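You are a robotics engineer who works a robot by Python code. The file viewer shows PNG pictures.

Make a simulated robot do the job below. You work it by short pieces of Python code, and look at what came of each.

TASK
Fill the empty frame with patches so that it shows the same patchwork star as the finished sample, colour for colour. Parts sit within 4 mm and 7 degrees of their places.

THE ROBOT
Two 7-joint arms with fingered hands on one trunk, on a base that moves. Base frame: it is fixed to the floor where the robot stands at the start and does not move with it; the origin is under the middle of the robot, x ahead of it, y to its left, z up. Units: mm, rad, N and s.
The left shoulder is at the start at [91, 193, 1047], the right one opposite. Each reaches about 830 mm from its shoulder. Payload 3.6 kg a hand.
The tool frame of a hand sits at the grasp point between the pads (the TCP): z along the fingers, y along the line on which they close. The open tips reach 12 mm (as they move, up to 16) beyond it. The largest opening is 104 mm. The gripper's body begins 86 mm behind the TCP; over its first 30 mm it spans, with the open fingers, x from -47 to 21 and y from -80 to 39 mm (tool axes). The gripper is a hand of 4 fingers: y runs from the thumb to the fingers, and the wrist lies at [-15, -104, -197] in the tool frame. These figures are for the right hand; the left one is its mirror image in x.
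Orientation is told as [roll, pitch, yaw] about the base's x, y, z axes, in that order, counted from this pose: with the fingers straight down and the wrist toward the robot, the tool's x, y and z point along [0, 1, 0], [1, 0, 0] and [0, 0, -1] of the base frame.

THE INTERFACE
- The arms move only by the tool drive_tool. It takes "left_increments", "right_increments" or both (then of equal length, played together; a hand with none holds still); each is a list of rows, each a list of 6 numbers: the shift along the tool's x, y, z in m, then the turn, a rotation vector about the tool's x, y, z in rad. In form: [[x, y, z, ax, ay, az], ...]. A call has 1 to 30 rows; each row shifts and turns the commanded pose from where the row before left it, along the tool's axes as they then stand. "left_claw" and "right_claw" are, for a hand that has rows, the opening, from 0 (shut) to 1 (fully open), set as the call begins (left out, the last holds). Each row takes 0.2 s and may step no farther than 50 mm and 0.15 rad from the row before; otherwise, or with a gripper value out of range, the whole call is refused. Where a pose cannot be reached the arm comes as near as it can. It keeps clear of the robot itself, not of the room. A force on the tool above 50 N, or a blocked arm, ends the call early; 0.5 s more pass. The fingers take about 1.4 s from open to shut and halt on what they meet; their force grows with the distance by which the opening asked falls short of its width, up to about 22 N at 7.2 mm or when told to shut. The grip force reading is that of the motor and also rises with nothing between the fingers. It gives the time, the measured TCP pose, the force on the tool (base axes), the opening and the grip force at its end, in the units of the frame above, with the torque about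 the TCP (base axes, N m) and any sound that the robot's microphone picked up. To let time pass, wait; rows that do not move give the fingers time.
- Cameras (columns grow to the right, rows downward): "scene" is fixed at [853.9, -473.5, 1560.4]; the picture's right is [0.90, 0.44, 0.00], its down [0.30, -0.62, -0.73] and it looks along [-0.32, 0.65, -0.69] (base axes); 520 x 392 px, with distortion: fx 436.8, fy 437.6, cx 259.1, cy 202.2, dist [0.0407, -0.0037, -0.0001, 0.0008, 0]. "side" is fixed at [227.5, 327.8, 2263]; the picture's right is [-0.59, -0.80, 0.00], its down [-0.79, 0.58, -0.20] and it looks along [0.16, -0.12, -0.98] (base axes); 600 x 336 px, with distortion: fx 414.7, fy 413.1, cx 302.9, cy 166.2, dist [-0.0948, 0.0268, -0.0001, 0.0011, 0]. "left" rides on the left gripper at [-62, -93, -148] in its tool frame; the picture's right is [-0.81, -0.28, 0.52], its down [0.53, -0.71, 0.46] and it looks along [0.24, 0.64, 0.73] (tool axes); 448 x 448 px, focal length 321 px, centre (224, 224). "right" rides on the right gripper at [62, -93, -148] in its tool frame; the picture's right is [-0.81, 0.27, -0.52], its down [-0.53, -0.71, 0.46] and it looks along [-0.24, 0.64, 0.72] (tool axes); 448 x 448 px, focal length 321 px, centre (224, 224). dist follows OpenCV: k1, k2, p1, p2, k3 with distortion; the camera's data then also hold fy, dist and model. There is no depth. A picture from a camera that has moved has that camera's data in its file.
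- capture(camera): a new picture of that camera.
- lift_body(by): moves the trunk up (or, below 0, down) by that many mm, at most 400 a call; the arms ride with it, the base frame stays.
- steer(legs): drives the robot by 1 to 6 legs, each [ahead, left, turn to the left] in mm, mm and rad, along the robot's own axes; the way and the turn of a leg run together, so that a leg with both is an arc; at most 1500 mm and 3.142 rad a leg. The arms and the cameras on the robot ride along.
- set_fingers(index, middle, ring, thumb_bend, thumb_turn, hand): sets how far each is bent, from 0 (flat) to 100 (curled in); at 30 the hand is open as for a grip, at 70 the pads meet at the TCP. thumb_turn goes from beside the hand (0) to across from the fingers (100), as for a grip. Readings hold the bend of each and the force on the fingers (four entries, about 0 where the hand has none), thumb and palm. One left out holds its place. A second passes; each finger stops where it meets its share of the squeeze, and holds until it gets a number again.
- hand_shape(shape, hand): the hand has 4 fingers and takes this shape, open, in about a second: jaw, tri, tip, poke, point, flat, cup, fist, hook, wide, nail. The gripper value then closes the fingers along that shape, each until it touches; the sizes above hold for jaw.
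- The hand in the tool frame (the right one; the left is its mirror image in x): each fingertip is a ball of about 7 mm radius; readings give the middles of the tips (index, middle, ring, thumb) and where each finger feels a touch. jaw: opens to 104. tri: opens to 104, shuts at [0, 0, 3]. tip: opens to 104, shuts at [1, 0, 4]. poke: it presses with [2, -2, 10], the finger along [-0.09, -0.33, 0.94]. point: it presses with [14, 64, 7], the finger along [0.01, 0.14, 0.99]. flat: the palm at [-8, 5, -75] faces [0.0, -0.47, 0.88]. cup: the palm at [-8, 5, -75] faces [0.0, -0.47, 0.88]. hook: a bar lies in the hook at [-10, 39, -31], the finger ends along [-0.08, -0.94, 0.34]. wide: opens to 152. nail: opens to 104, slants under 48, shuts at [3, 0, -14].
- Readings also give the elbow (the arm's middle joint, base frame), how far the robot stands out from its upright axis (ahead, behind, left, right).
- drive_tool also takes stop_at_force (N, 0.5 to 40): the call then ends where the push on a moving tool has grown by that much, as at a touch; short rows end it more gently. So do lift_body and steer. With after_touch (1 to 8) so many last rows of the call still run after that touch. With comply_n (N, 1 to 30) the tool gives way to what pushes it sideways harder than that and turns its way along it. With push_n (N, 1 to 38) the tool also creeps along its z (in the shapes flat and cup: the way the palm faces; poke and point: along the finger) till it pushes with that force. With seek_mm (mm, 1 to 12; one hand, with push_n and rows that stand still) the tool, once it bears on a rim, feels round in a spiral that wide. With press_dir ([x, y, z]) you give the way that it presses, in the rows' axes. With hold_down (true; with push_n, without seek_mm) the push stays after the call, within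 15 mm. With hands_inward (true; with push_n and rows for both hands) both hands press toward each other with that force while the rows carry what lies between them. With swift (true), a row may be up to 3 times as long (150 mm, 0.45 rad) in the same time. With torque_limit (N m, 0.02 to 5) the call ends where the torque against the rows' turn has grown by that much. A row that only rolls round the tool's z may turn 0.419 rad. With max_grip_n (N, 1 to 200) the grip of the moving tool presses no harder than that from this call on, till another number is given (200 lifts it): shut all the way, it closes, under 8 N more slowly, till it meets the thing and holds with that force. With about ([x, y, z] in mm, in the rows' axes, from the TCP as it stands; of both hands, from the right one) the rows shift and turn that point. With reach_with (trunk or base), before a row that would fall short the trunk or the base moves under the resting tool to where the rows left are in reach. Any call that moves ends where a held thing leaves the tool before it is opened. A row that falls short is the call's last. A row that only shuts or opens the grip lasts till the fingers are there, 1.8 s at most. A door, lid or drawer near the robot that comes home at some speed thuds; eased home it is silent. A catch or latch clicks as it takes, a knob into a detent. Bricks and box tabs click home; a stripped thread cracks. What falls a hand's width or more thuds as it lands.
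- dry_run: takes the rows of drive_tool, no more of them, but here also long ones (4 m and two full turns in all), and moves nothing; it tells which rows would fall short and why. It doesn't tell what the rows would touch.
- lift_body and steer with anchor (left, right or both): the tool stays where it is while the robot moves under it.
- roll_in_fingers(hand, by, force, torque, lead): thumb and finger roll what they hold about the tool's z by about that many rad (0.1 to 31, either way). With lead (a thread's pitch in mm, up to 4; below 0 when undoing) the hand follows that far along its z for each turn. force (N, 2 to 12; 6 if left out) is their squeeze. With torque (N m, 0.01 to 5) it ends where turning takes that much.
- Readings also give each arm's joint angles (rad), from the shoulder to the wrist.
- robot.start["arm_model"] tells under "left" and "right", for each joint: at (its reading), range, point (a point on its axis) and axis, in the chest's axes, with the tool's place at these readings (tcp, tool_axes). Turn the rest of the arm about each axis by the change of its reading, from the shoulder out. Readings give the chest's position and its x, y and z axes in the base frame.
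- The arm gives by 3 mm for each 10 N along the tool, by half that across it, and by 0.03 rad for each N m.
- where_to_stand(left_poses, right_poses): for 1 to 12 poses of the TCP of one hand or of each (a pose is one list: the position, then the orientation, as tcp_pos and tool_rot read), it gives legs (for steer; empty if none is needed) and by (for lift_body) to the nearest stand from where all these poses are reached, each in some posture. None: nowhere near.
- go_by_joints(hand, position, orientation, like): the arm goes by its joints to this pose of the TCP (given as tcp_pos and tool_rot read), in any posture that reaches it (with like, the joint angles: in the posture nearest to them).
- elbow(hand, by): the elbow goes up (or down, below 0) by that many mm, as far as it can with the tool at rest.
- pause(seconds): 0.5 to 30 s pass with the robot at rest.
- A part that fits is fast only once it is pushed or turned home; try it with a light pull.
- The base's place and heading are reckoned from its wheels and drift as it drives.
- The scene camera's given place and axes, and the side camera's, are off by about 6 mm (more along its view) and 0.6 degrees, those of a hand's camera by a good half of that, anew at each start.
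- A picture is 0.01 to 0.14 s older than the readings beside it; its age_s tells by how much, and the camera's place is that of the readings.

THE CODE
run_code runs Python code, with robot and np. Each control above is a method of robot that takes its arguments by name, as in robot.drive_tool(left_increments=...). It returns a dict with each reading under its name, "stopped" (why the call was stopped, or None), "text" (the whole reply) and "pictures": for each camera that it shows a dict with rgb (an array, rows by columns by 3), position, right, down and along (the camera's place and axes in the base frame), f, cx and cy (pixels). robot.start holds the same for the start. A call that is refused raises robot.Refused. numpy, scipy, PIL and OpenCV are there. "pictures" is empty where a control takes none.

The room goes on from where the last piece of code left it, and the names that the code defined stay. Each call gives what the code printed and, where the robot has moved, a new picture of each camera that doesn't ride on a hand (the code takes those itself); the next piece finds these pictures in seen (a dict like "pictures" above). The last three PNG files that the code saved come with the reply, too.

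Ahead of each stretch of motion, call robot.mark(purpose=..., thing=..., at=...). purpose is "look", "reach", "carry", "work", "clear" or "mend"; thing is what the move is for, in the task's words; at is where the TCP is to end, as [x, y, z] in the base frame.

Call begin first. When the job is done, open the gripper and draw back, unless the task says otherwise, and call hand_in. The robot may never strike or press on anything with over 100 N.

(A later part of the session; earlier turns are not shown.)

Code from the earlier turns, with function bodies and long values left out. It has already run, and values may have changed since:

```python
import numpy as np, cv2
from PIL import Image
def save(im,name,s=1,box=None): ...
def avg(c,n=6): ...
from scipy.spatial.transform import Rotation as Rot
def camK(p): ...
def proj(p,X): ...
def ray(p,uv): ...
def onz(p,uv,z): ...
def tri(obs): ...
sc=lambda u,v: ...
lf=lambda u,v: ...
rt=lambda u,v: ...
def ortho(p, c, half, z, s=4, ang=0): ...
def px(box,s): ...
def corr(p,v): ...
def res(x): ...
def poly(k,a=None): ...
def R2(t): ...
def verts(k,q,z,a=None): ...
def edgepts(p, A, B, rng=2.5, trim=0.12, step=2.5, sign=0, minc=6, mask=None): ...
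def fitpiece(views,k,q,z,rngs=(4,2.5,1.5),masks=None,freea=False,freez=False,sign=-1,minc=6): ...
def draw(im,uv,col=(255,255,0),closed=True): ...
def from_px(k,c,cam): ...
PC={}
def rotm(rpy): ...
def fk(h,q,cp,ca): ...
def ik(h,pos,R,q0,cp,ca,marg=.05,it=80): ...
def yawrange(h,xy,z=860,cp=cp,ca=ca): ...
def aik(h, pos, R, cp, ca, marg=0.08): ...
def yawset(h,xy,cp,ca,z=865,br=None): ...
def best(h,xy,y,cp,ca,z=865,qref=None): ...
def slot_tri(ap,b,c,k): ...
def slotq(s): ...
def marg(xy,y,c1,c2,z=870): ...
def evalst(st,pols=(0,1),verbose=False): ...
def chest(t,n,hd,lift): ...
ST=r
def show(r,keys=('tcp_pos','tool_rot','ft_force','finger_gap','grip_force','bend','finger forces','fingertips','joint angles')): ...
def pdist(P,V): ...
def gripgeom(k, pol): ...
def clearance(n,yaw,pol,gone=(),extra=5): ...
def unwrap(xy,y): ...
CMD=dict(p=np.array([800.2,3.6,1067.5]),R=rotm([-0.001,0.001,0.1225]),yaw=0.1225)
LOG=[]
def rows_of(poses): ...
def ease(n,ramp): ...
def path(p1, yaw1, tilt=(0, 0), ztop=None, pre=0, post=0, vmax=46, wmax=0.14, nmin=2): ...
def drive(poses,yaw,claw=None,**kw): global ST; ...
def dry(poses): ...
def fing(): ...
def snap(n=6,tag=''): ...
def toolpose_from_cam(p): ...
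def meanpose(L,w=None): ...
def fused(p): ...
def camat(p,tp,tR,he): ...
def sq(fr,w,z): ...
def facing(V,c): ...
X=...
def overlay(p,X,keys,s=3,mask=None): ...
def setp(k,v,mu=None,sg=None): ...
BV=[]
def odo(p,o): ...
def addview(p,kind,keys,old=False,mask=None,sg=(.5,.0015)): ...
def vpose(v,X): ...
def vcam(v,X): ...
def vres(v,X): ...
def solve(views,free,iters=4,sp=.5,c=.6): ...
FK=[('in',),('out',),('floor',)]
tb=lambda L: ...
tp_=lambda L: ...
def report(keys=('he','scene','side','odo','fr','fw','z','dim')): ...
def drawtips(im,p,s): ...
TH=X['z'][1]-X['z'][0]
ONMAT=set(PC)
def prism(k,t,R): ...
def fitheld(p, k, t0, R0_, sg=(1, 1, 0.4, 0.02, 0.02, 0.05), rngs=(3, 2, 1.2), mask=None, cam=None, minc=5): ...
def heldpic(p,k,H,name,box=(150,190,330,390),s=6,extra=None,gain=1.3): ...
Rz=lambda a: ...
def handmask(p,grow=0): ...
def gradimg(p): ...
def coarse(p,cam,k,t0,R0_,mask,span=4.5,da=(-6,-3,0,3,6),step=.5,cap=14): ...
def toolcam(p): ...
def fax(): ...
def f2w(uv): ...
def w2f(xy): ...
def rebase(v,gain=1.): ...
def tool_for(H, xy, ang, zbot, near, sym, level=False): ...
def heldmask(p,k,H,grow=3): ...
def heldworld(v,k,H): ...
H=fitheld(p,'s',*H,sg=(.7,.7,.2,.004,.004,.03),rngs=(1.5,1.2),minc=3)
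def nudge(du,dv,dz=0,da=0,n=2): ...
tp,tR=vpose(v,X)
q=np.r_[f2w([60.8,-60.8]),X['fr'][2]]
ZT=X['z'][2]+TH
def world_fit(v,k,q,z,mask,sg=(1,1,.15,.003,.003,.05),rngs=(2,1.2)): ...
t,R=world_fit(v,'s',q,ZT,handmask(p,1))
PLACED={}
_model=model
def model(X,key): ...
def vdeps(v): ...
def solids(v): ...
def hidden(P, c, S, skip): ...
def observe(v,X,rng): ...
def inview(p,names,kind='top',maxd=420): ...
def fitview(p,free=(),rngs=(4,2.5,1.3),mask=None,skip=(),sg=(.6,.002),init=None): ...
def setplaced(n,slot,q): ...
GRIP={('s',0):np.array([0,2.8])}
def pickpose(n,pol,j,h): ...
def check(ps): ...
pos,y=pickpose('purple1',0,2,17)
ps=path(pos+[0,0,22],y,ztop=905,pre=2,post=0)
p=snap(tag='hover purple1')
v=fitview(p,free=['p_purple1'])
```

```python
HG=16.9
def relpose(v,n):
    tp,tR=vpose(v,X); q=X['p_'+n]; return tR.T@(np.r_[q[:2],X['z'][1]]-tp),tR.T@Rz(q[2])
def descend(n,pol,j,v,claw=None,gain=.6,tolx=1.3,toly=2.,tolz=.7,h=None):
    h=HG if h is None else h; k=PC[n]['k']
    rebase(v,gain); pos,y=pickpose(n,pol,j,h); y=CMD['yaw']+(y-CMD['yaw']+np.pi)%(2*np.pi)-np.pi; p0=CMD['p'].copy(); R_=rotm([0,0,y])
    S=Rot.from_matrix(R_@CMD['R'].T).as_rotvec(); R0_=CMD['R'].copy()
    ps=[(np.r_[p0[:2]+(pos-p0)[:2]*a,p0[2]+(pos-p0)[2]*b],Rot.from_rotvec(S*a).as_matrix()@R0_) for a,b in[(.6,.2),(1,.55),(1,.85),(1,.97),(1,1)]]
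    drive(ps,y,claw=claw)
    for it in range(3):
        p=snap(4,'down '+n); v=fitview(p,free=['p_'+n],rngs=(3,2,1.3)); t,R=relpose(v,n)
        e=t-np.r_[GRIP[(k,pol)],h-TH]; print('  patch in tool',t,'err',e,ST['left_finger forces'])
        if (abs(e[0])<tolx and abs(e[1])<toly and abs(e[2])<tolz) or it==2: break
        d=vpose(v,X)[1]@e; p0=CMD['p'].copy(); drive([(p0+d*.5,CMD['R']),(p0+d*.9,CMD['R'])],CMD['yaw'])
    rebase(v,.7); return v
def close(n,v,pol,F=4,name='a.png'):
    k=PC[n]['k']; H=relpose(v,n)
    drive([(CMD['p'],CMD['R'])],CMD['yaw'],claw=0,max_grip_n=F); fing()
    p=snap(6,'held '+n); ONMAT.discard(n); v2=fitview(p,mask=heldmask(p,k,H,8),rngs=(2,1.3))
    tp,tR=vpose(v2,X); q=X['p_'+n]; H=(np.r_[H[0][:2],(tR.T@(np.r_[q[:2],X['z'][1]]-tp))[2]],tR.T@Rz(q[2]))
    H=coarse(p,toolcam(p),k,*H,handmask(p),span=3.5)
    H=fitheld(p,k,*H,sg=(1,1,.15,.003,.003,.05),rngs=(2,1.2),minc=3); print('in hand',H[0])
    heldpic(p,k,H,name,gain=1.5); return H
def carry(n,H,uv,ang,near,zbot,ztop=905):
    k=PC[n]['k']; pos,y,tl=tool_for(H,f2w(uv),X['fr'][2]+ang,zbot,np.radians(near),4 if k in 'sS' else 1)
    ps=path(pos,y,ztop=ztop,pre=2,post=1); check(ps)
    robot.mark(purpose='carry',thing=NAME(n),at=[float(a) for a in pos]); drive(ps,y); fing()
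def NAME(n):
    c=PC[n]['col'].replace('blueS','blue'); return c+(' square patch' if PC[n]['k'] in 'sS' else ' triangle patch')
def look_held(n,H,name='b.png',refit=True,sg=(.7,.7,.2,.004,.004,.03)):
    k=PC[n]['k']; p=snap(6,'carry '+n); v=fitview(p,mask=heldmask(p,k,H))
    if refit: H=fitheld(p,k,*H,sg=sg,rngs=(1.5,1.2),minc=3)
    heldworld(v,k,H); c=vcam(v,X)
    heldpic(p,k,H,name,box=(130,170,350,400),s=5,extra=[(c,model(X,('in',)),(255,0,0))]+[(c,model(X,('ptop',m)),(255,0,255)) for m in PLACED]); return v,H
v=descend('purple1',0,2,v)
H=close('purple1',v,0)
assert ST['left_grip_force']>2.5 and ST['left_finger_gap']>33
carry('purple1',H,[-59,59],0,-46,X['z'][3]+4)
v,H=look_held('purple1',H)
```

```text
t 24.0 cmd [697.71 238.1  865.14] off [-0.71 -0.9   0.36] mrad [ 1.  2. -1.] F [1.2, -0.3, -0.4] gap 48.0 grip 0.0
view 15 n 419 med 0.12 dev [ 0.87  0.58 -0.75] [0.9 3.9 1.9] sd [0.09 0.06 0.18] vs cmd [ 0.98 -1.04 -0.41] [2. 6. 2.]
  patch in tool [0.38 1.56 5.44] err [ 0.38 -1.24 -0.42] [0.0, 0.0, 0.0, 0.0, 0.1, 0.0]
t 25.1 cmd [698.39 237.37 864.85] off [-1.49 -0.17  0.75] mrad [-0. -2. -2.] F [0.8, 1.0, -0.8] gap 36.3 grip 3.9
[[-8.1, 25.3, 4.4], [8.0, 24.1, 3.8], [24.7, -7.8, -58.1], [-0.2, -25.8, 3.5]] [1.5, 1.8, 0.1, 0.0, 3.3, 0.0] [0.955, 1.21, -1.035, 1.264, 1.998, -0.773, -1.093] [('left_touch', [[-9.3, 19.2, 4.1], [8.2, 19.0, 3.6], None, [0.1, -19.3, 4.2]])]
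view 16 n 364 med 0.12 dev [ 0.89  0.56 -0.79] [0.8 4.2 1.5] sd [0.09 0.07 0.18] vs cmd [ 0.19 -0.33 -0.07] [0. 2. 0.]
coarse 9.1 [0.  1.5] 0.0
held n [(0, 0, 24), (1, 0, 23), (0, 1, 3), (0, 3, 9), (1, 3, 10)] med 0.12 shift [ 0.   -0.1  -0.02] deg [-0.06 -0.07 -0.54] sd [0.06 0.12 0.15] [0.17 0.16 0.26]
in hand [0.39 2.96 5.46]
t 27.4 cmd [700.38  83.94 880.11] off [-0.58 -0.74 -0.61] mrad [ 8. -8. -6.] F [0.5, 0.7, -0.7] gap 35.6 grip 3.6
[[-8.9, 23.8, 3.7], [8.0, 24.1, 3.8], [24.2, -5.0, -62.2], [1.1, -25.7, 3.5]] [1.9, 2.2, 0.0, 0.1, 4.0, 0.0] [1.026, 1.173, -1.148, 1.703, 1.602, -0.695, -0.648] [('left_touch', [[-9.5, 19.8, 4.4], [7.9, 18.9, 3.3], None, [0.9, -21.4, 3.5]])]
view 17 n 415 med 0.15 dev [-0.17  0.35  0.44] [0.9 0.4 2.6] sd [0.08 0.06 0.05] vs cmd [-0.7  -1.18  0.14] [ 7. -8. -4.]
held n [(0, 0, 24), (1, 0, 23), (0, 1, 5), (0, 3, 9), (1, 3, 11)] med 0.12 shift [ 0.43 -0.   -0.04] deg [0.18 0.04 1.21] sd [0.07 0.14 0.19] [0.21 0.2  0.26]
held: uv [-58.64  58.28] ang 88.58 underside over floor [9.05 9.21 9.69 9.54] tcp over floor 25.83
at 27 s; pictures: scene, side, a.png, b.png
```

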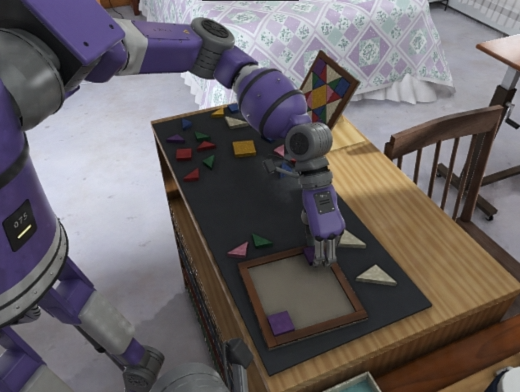

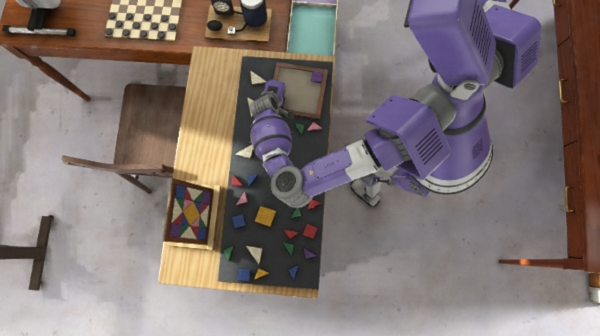

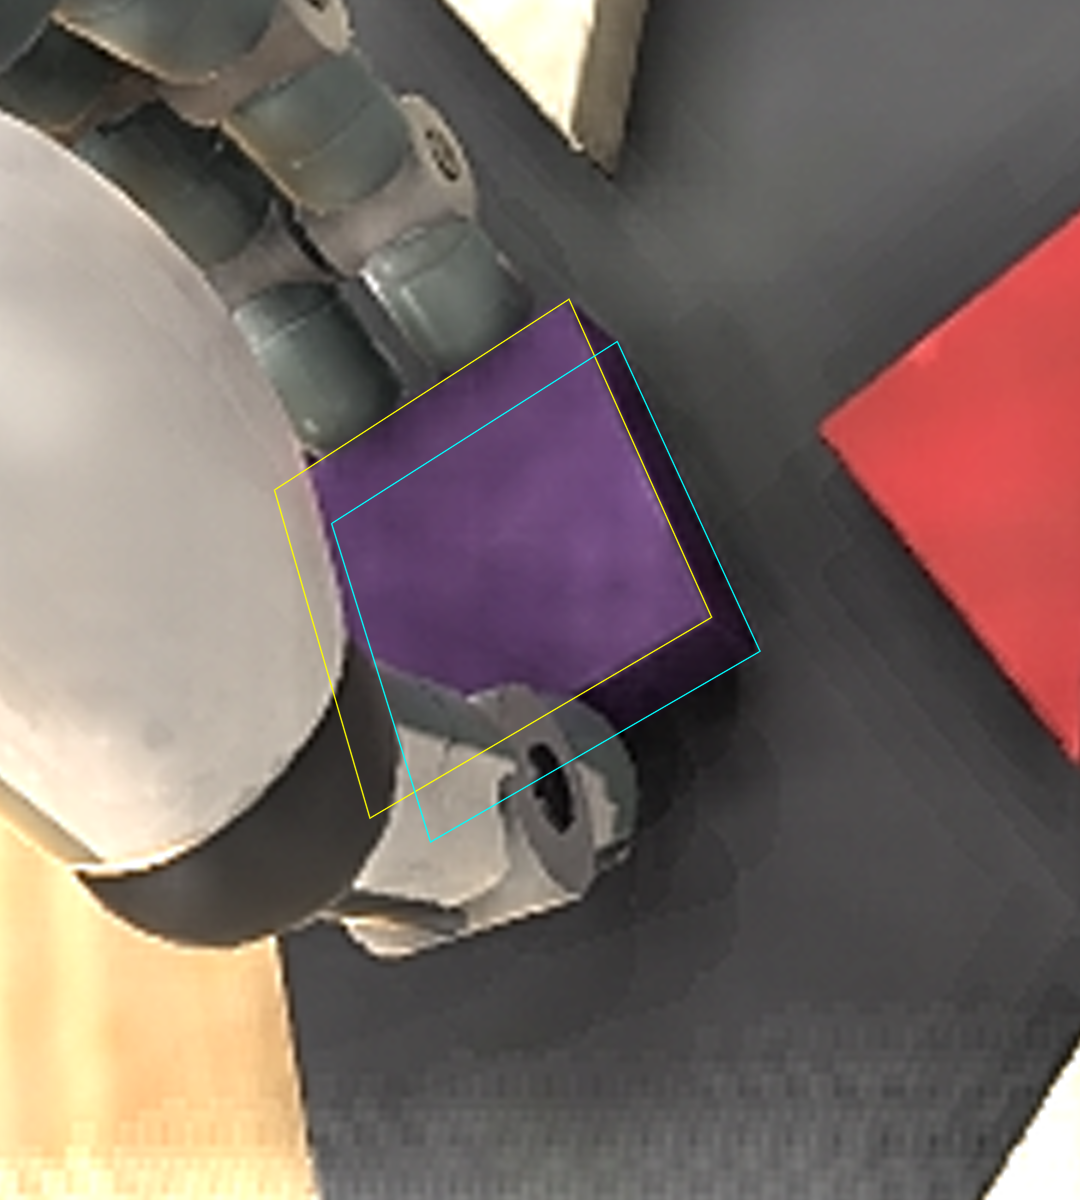

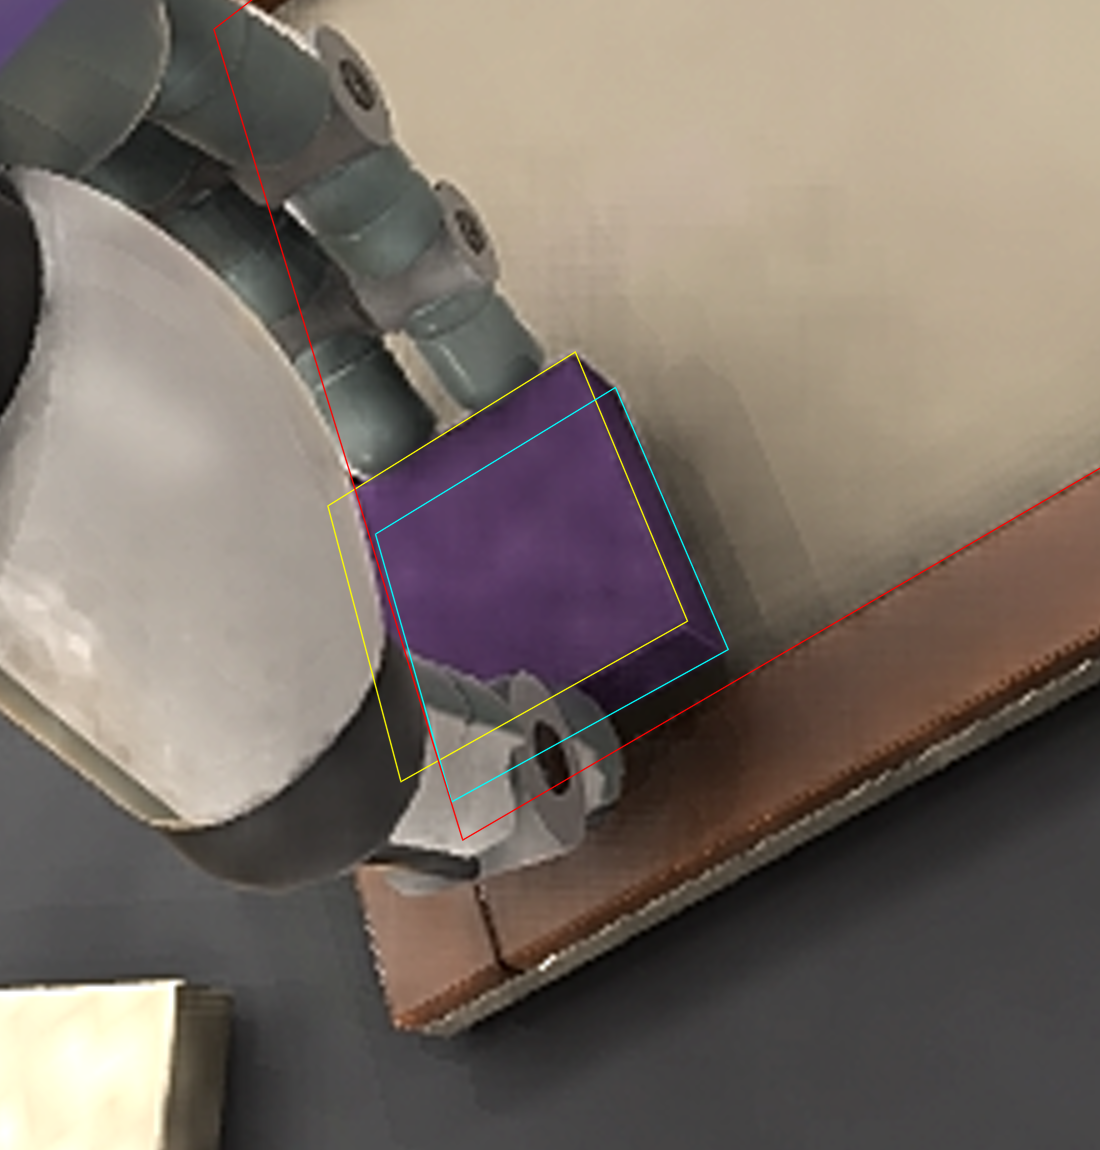

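```python
def err_of(v,k,H,uv,ang,zb):
    tp,tR=vpose(v,X); t=tp+tR@H[0]; R=tR@H[1]; c=t-R[:,2]*TH*.7; a=np.arctan2(R[1,0]-R[0,1],R[0,0]+R[1,1]); per=np.pi/2 if k in 'sS' else 2*np.pi
    return np.r_[np.array(uv)-w2f(c),X['z'][2]+zb+TH*.3-c[2],np.degrees((X['fr'][2]+ang-a+per/2)%per-per/2)]
def setdown(n,H,v,uv,ang,zb,prof=((0,.35),(.15,.7),(.55,.92),(.9,1),(1,1)),gain=.7,tol=(.55,.8,.9),nn=2,level=False):
    k=PC[n]['k']; rebase(v,gain)
    pos,y,tl=tool_for(H,f2w(uv),X['fr'][2]+ang,X['z'][2]+zb,CMD['yaw'],4 if k in 'sS' else 1,level)
    p0=CMD['p'].copy(); R0_=CMD['R'].copy(); S=Rot.from_matrix(rotm([0,0,y])@Rot.from_rotvec([*tl,0]).as_matrix()@R0_.T).as_rotvec()
    drive([(np.r_[p0[:2]+(pos-p0)[:2]*a,p0[2]+(pos-p0)[2]*b],Rot.from_rotvec(S*min(1,(i+1)/2)).as_matrix()@R0_) for i,(a,b) in enumerate(prof)],y)
    for it in range(nn+1):
        v,H2=look_held(n,H,refit=False); e=err_of(v,k,H,uv,ang,zb); print('  err',e,ST['left_finger forces'],ST.get('left_touch'))
        if (np.abs(e[:2]).max()<tol[0] and abs(e[2])<tol[1] and abs(e[3])<tol[2]) or it==nn: break
        if max(ST['left_finger forces'])>6.5: print('contact?'); break
        nudge(*(e*[.9,.9,.8,.9]))
    return v,H
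def release(n,slot,v,H,claw):
    k=PC[n]['k']; tp,tR=vpose(v,X); t=tp+tR@H[0]; R=tR@H[1]; q=np.r_[t[:2],np.arctan2(R[1,0]-R[0,1],R[0,0]+R[1,1])]
    robot.mark(purpose='clear',thing=NAME(n),at=[float(a) for a in CMD['p']+[0,0,25]])
    drive([(CMD['p'],CMD['R'])],CMD['yaw'],claw=claw); rebase(v,.8); setplaced(n,slot,q)
    p=snap(6,'released '+n); v=fitview(p,free=['q_'+n],rngs=(2,1.3)); q=X['q_'+n]
    print('PLACED',n,slot,w2f(q),round(np.degrees(q[2]-X['fr'][2]),1),v['sd']['q_'+n],ST['left_finger forces']); c=vcam(v,X)
    heldpic(p,k,None,'c.png',box=(130,170,350,400),s=5,extra=[(c,model(X,('in',)),(255,0,0))]+[(c,model(X,('ptop',m)),(255,0,255)) for m in PLACED]); return v
v,H=setdown('purple1',H,v,[-60.6,60.6],0,1.6)
```

```text
t 28.7 cmd [700.08  85.82 872.49] off [-0.68  0.28 -0.79] mrad [ 1. -1.  0.] F [1.5, -0.8, -0.1] gap 35.3 grip 4.2
view 18 n 428 med 0.15 dev [-0.07  0.36  0.29] [2.2 1.1 0.8] sd [0.07 0.06 0.05] vs cmd [-0.54 -0.06  0.6 ] [ 2. -1.  1.]
held: uv [-60.93  60.22] ang 90.06 underside over floor [2.07 2.18 2.34 2.22] tcp over floor 18.67
  err [ 0.34  0.4  -0.6  -0.06] [2.5, 2.6, 0.0, 0.0, 3.0, 0.0] [[-9.6, 19.3, 4.4], [8.9, 18.7, 4.3], None, [0.4, -19.7, 3.6]]
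at 29 s; pictures: scene, side, b.png
```

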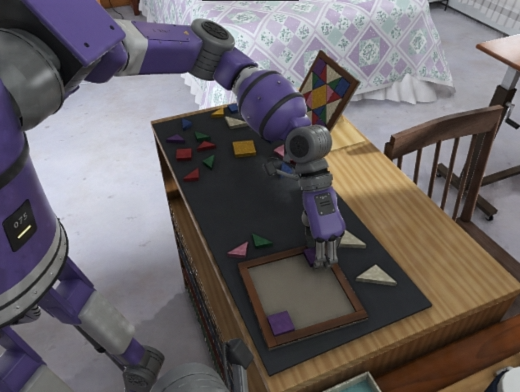

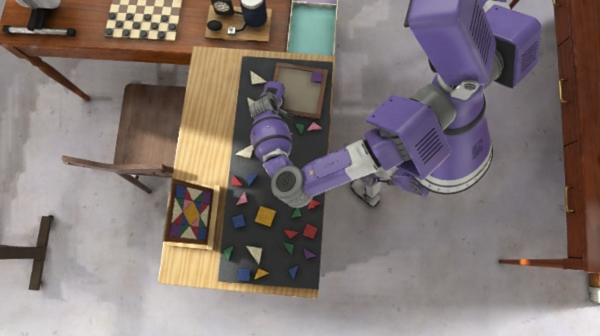

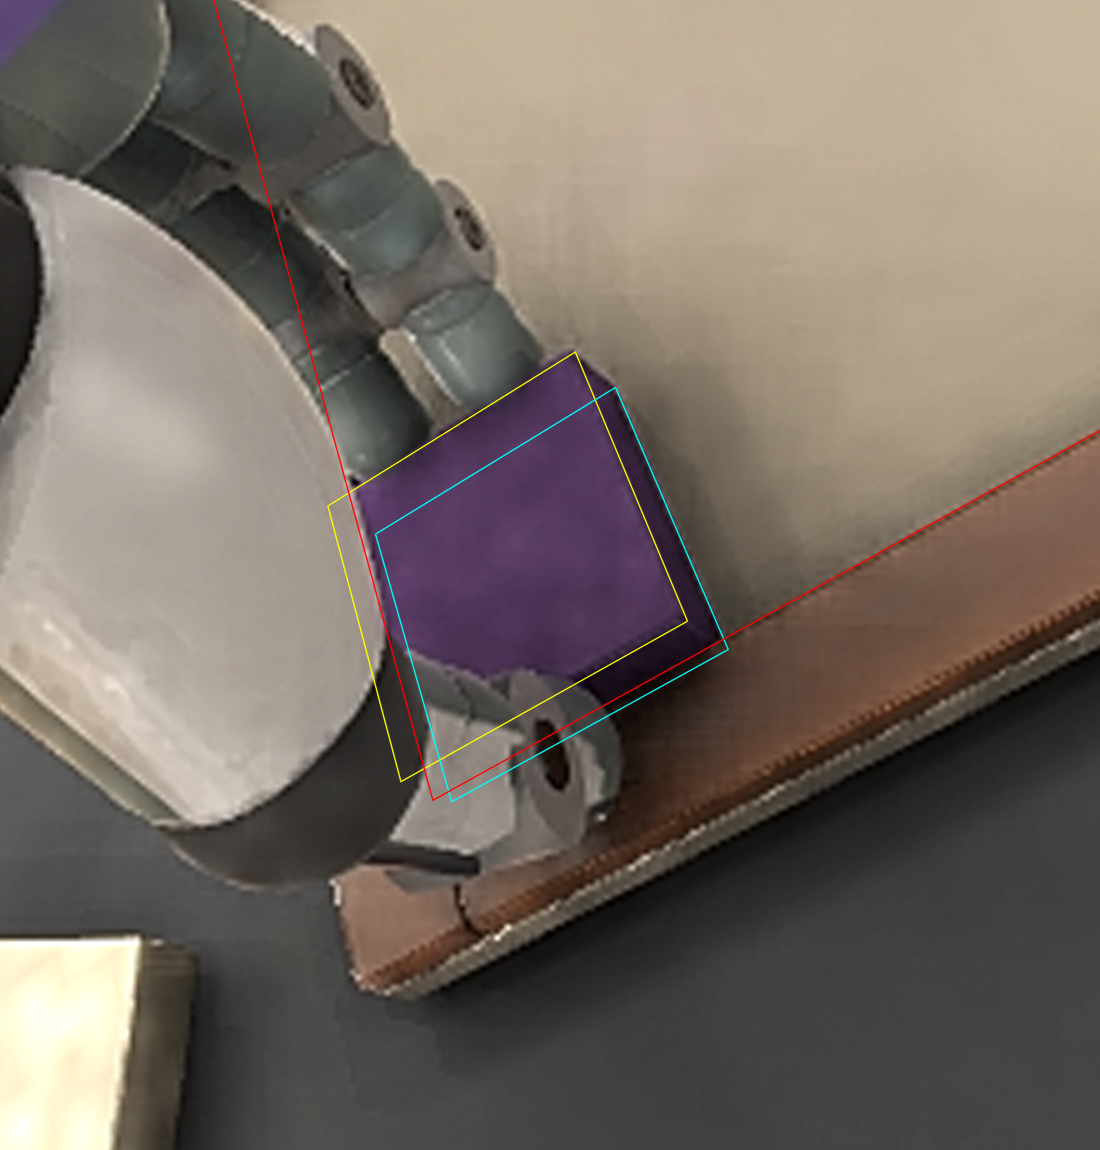

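```python
def hover(n,pol,j,claw=None,ztop=905,dz=22):
    pos,y=pickpose(n,pol,j,HG); ps=path(pos+[0,0,dz],y,ztop=ztop,pre=2,post=0); check(ps)
    robot.mark(purpose='reach',thing=NAME(n),at=[float(a) for a in pos]); drive(ps,y,claw=claw)
    p=snap(6,'hover '+n); k=PC[n]['k']
    cam=camat(p,*fused(p),X['he']); m=handmask(p,2)
    for o in inview(p,ONMAT,maxd=300):
        if o in SEEN: continue
        q=X['p_'+o]; U=np.clip(proj(cam,model(X,('top',o))).astype(int),0,447)
        if m[U[:,1],U[:,0]].sum()>1 and o!=n: continue
        print(o,end=' '); t,R=coarse(p,cam,PC[o]['k'],np.r_[q[:2],X['z'][1]],Rz(q[2]),m,span=4,da=(-3,0,3)); X['p_'+o]=np.r_[t[:2],np.arctan2(R[1,0],R[0,0])]; SEEN.add(o)
    v=fitview(p,free='all',rngs=(3,2,1.3))
    Image.fromarray(overlay(vcam(v,X),X,[k_ for k_ in v['keys'] if k_[0] in('top','ptop','in','out')],s=2)).save('a.png'); print(n,X['p_'+n],'in tool',relpose(v,n)[0]); return v
SEEN={'purple1','purple2','red2','green3','pink2','cream2','cream3'}
v=release('purple1','sTL',v,H,0.47)
v=hover('blueS1',0,3)
```

```text
t 30.0 cmd [700.08  85.82 872.49] off [-1.78  1.38 -1.19] mrad [2. 1. 0.] F [-0.3, -0.7, -0.1] gap 49.2 grip 0.1
view 19 n 457 med 0.13 dev [-0.28 -0.01  0.97] [1.9 0.6 1.6] sd [0.07 0.06 0.05] vs cmd [-1.05  0.65 -0.42] [1. 1. 0.]
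PLACED purple1 sTL [-60.75  60.  ] 90.3 [0.09 0.1  0.01] [0.1, 0.0, 0.0, 0.0, 0.0, 0.1]
t 34.6 cmd [435.16 441.57 887.14] off [ 0.74  1.93 -2.24] mrad [-1.  4.  0.] F [0.3, -0.2, 1.1] gap 49.2 grip 0.0
pink1 coarse 13.6 [0.  0.5] 0.0
yellow coarse 12.5 [-0.5  1. ] 0.0
blueS1 coarse 10.3 [-1.  1.] 0.0
red1 coarse 13.4 [-1.  0.] 0.0
blue1 coarse 11.2 [-1.   0.5] 0.0
view 20 n 412 med 0.16 dev [0.07 0.04 0.48] [-1.2  0.7  0.1] sd [0.59 0.59 0.24] vs cmd [ 2.25  0.96 -1.49] [-3.  3. -0.]
blueS1 [437.34 441.95   1.21] in tool [-0.46  0.19 26.37]
at 35 s; pictures: scene, side, c.png, a.png
```

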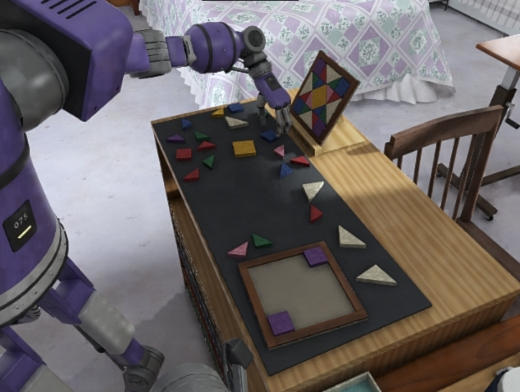

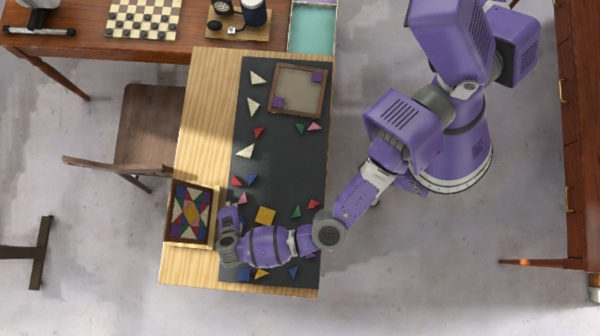

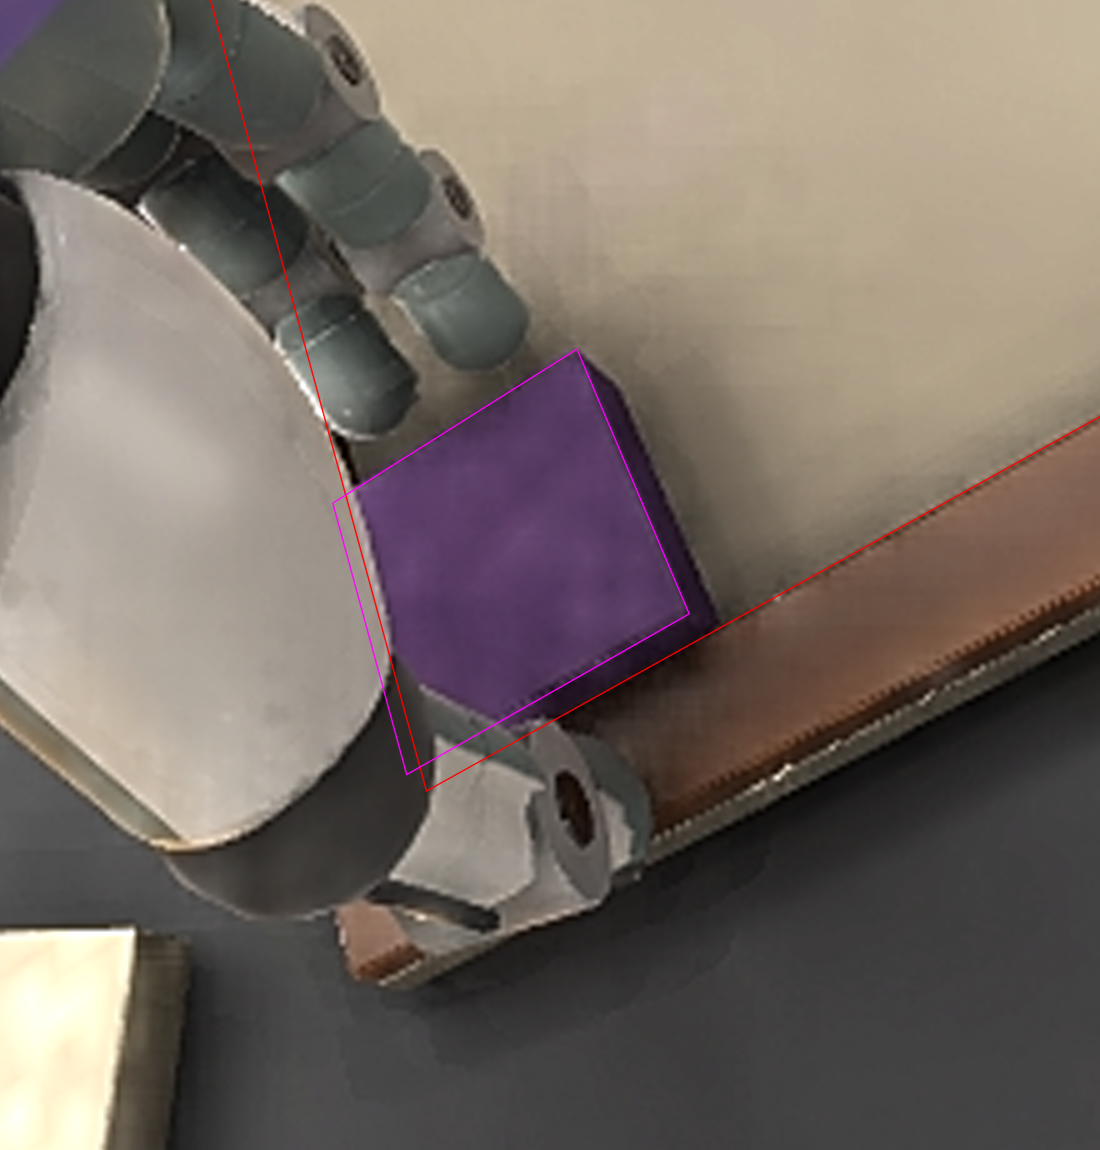

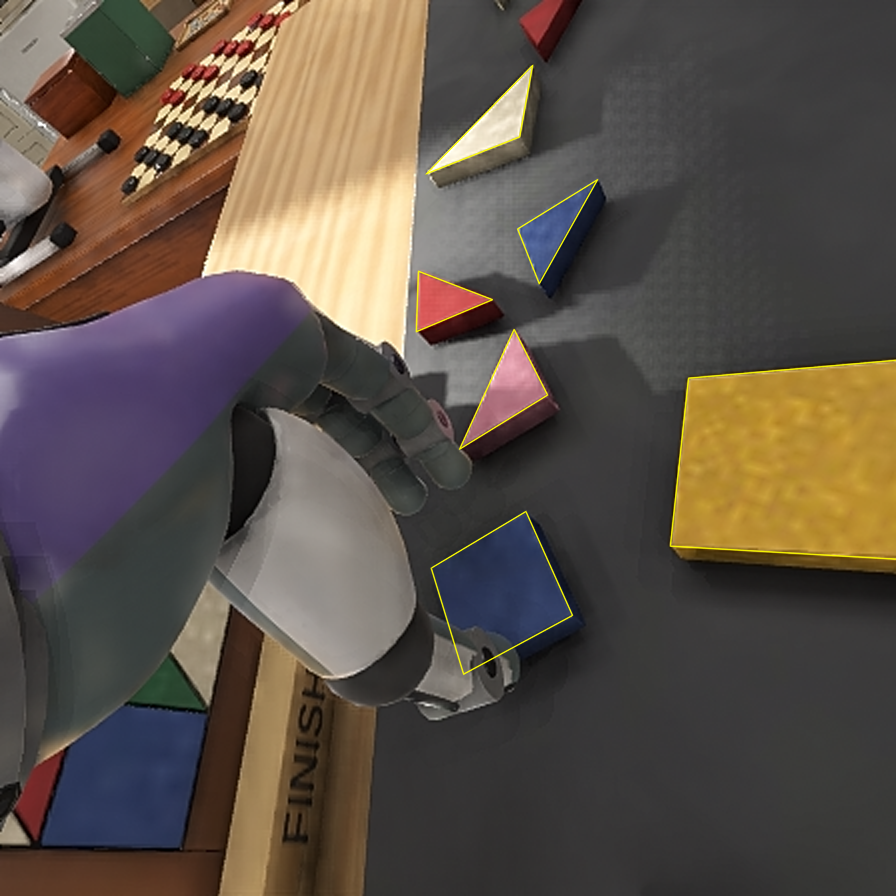

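```python
v=descend('blueS1',0,3,v)
H=close('blueS1',v,0)
assert ST['left_grip_force']>2.5 and ST['left_finger_gap']>33
carry('blueS1',H,[-59,-59],0,-46,X['z'][3]+4)
v,H=look_held('blueS1',H)
```

```text
t 35.8 cmd [434.71 442.93 865.14] off [-1.21  1.27 -0.44] mrad [-1.  4. -2.] F [0.6, 0.3, 0.6] gap 49.2 grip 0.1
view 21 n 412 med 0.16 dev [0.09 0.08 1.29] [-2.  -1.2  0.9] sd [0.12 0.05 0.17] vs cmd [-0.42  1.26  1.43] [-4.  2. -1.]
  patch in tool [-0.98  3.53  7.29] err [-0.98  0.73  1.44] [0.1, 0.0, 0.0, 0.0, 0.0, 0.0]
t 36.2 cmd [435.02 441.87 863.85] off [-0.92  1.63  0.65] mrad [-1.  4. -2.] F [-0.1, -0.4, 0.5] gap 49.2 grip 0.0
view 22 n 409 med 0.16 dev [-0.97  0.54  0.5 ] [-2.4 -0.3  0. ] sd [0.12 0.05 0.17] vs cmd [-0.37  1.36  1.67] [-5.  2. -1.]
  patch in tool [-0.2   2.89  6.24] err [-0.2   0.09  0.39] [0.0, 0.1, 0.1, 0.0, 0.1, 0.0]
t 37.3 cmd [434.76 442.82 865.02] off [-0.76  0.68 -0.42] mrad [ 2.  2. -1.] F [0.2, 0.2, -0.3] gap 35.1 grip 3.7
[[-8.9, 24.7, 4.0], [9.1, 23.9, 3.8], [24.4, -7.1, -56.8], [-0.2, -26.7, 3.3]] [2.1, 1.2, 0.0, 0.1, 3.5, 0.0] [-0.086, 1.044, 0.639, 0.796, 1.731, -1.358, -1.606] [('left_touch', [[-8.5, 17.6, 3.8], [9.5, 18.2, 4.5], None, [-0.5, -21.2, 4.0]])]
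view 23 n 350 med 0.17 dev [-0.93  0.5   0.51] [-1.9 -0.2  0.3] sd [0.12 0.05 0.18] vs cmd [-0.13  0.38  0.61] [-1.  1.  0.]
coarse 8.9 [0. 0.] 0.0
held n [(0, 0, 9), (1, 0, 10), (0, 1, 24), (1, 1, 23), (0, 2, 7)] med 0.12 shift [ 0.02 -0.09 -0.04] deg [-0.01  0.03  0.87] sd [0.06 0.12 0.15] [0.16 0.16 0.26]
in hand [-0.19  2.8   6.3 ]
t 41.0 cmd [616.17   1.94 880.95] off [-1.97  0.66 -1.75] mrad [ 6. -6.  1.] F [0.1, -0.1, -0.1] gap 34.9 grip 3.7
[[-8.4, 24.8, 4.4], [7.4, 23.2, 2.8], [24.9, -5.5, -62.3], [-0.2, -26.7, 3.3]] [2.4, 1.5, 0.1, 0.0, 3.7, 0.0] [0.173, 0.843, -0.213, 2.143, 1.018, -1.1, -0.396] [('left_touch', [[-8.0, 18.0, 4.8], [8.6, 18.3, 4.0], None, [0.1, -21.0, 5.1]])]
view 24 n 274 med 0.15 dev [ 0.4   0.66 -0.3 ] [-0.6  0.6  0.5] sd [0.05 0.04 0.15] vs cmd [-1.15  0.03 -1.31] [ 6. -6.  0.]
held n [(0, 0, 10), (1, 0, 11), (0, 1, 24), (1, 1, 21), (0, 2, 7)] med 0.16 shift [-0.09  0.08 -0.06] deg [ 0.1   0.15 -0.71] sd [0.07 0.13 0.19] [0.2  0.2  0.25]
held: uv [-59.76 -59.71] ang 0.72 underside over floor [8.26 7.65 7.61 8.22] tcp over floor 25.22
at 41 s; pictures: scene, side, a.png, b.png
```

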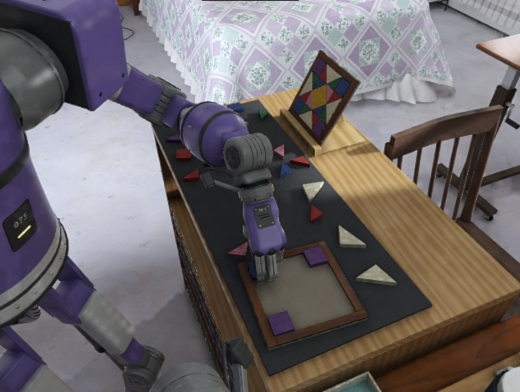

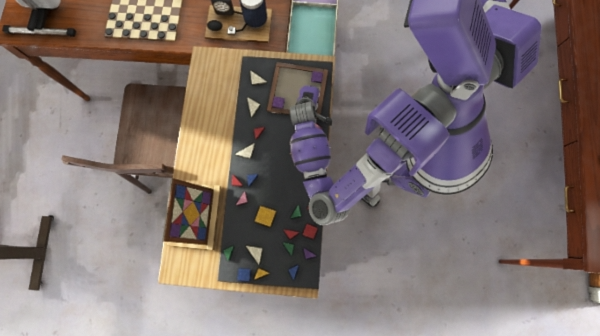

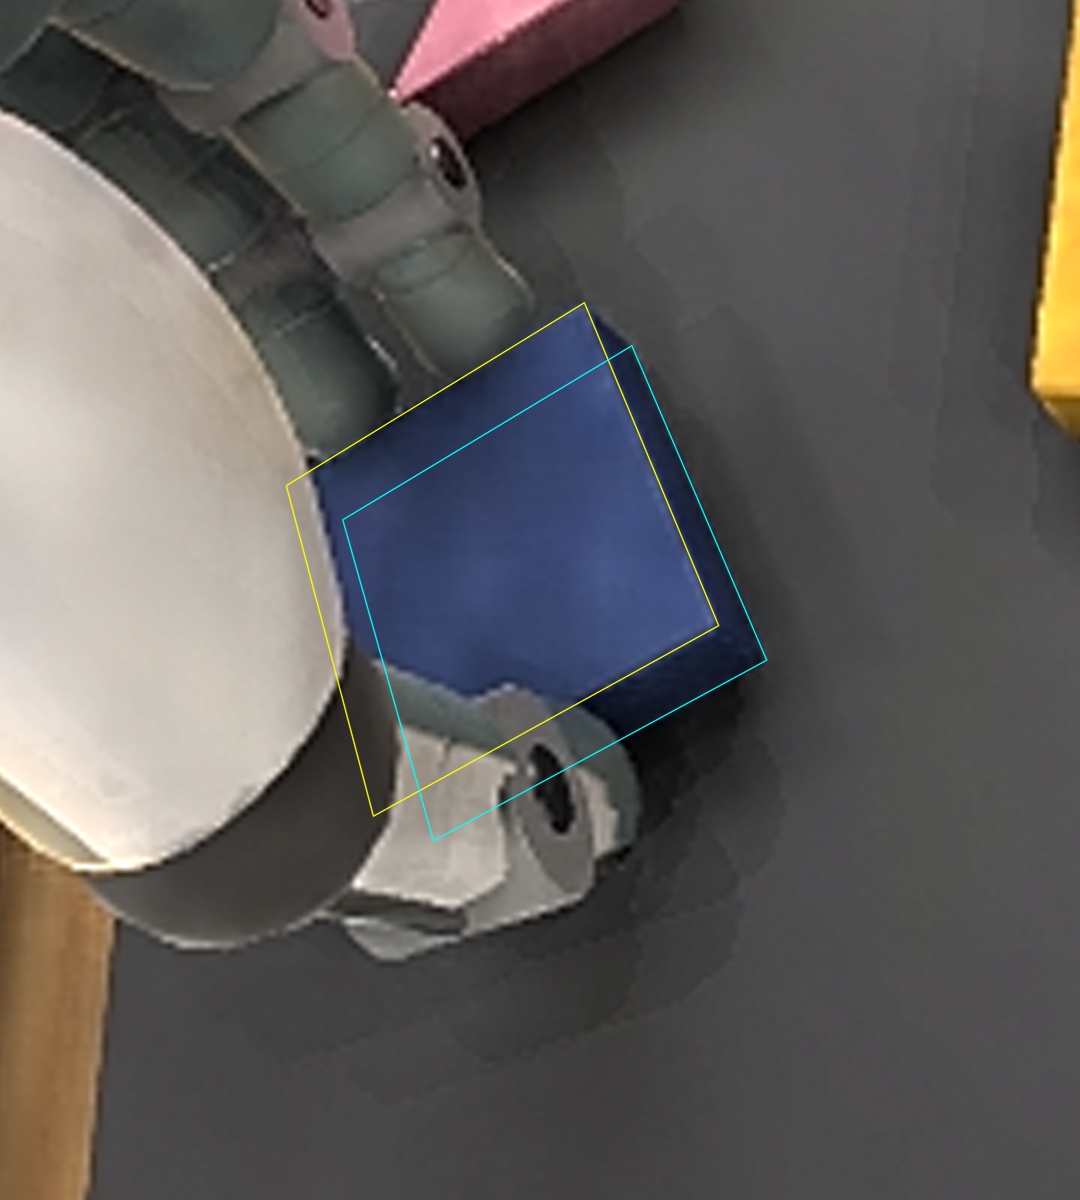

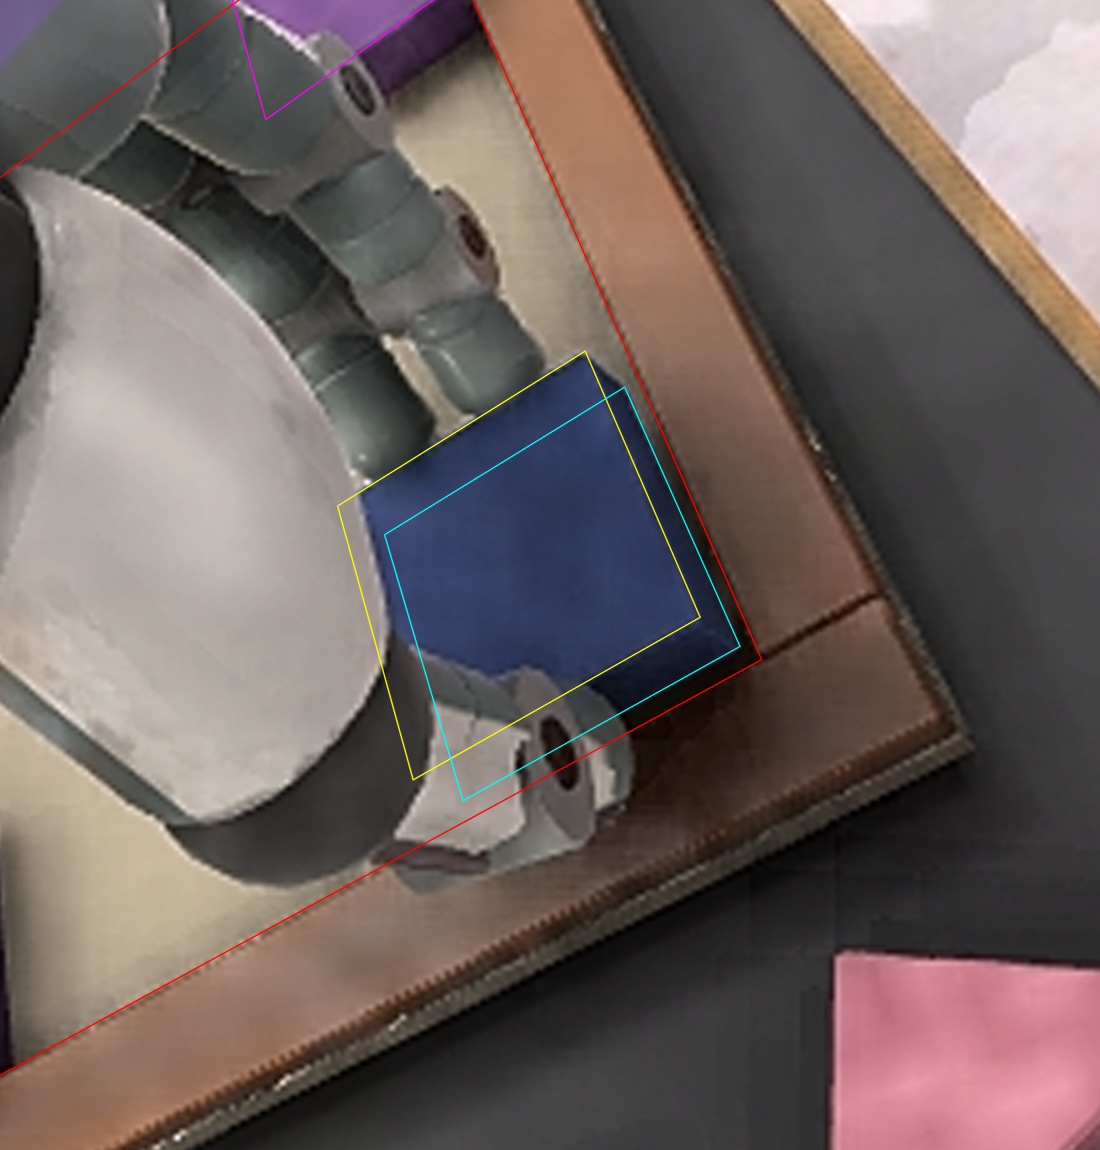

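```python
print([l['r']['left_elbow'] for l in LOG[-6:]], ST['chest position'])
v,H=setdown('blueS1',H,v,[-60.5,-60.5],0,0.9,gain=.6)
```

```text
[[375.3, 245.8, 1173.8], [232.2, 231.5, 1138.4], [239.9, 234.0, 1132.7], [239.7, 230.8, 1134.0], [241.9, 233.0, 1130.4], [279.7, 187.9, 1056.3]] [307.5, -233.9, 1277.8]
t 42.1 cmd [614.08   2.09 872.61] off [ 0.32  1.51 -2.21] mrad [2. 2. 4.] F [-0.2, -0.8, 3.9] gap 33.0 grip 4.1
view 25 n 318 med 0.17 dev [0.27 0.17 0.23] [ 0.5 -0.6 -0.5] sd [0.06 0.03 0.14] vs cmd [ 1.12  0.39 -0.67] [1. 1. 4.]
held: uv [-60.03 -59.39] ang 0.24 underside over floor [0.43 0.14 0.02 0.31] tcp over floor 17.52
  err [-0.48 -1.09  0.68 -0.24] [2.6, 1.8, 0.0, 0.0, 6.1, 0.0] [[-8.5, 18.5, 5.0], [9.0, 19.5, 5.1], None, [-2.4, -24.4, 7.7]]
t 42.9 cmd [613.08   1.72 873.16] off [-0.98  0.18 -0.86] mrad [3. 4. 2.] F [2.6, -0.8, 0.6] gap 32.8 grip 4.1
view 26 n 309 med 0.18 dev [ 0.77  0.73 -0.38] [-0.4 -2.1 -0.2] sd [0.06 0.03 0.14] vs cmd [ 0.45  0.37 -0.77] [2. 1. 1.]
held: uv [-60.93 -60.88] ang -0.15 underside over floor [0.89 0.59 0.45 0.75] tcp over floor 17.97
  err [0.42 0.4  0.23 0.15] [3.2, 2.4, 0.0, 0.1, 2.7, 0.1] [[-8.7, 19.4, 4.8], [9.2, 19.3, 4.6], None, [1.2, -19.9, 5.5]]
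at 43 s; pictures: scene, side, b.png
```

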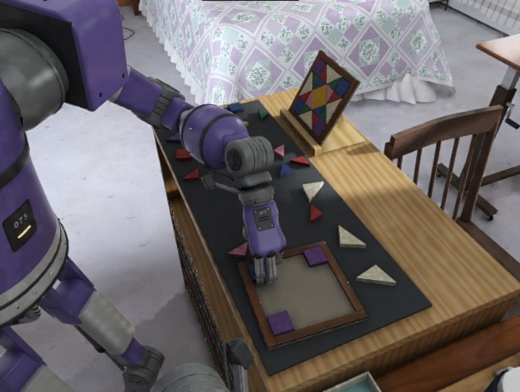

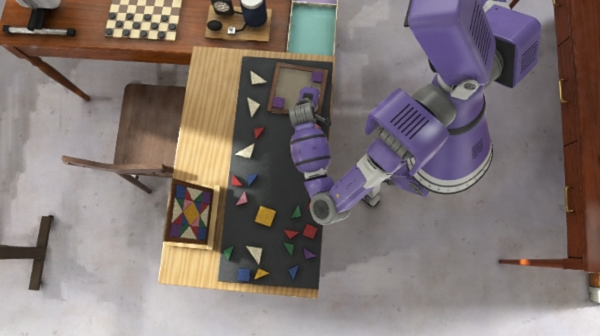

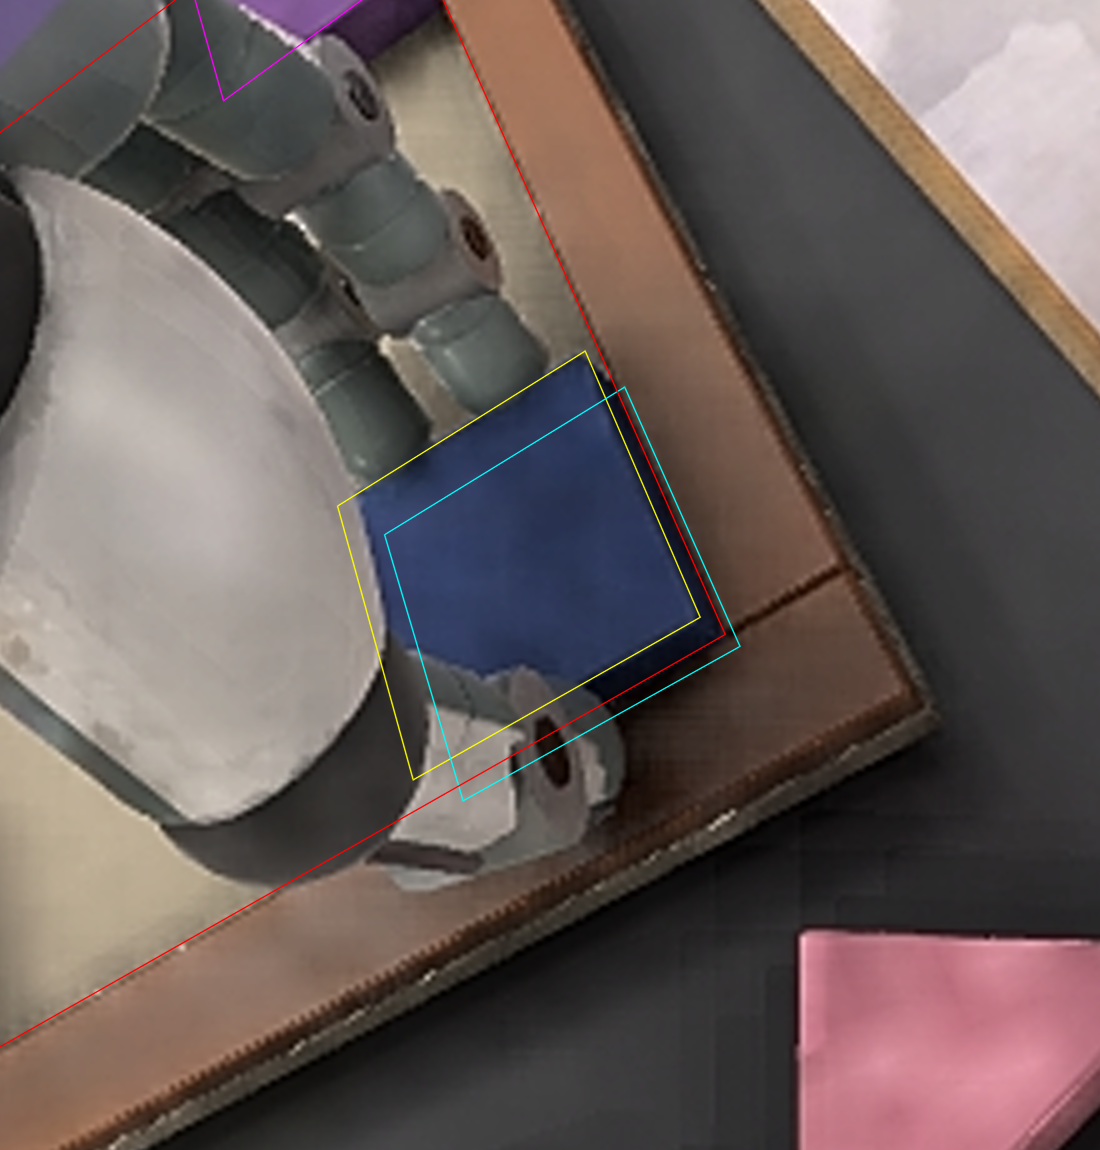

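```python
v=release('blueS1','sBL',v,H,0.47)
v=hover('blueS2',0,0,ztop=915)
print(ST['left_joint angles'],ST['left_elbow'])
```

```text
t 44.5 cmd [613.08   1.72 873.16] off [-1.68  0.18 -3.06] mrad [ 2.  2. -3.] F [-0.2, -0.3, 0.1] gap 50.2 grip 0.1
view 27 n 289 med 0.2 dev [0.97 0.5  0.7 ] [-1.2  2.5 -1.3] sd [0.07 0.04 0.15] vs cmd [-0.56 -0.57 -0.77] [-1.  4. -5.]
PLACED blueS1 sBL [-60.59 -61.46] -0.6 [0.17 0.19 0.01] [0.1, 0.0, 0.0, 0.0, 0.6, 0.1]
t 50.6 cmd [283.73 526.6  887.14] off [-0.73  2.4  -1.14] mrad [-3. -4. -1.] F [-0.9, 0.6, -0.5] gap 49.8 grip 0.1
blueS2 coarse 7.0 [-4.  0.] 0.0
yellowT coarse 7.1 [-4.  4.] 0.0
blue2 coarse 6.9 [-2. -4.] 3.0
green1 coarse 5.8 [-4.  -0.5] -3.0
view 28 n 119 med 0.15 dev [ 0.1   0.04 -0.37] [ 0.2 -0.2  0. ] sd [0.6  0.6  0.45] vs cmd [-1.29  2.12 -0.49] [-1. -4. -1.]
blueS2 [277.52 530.07   2.44] in tool [ 2.27  4.69 27.34]
[0.054, 0.735, 1.042, 1.22, -0.051, -1.546, 1.244] [239.2, 183.6, 1060.1]
at 51 s; pictures: scene, side, c.png, a.png
```

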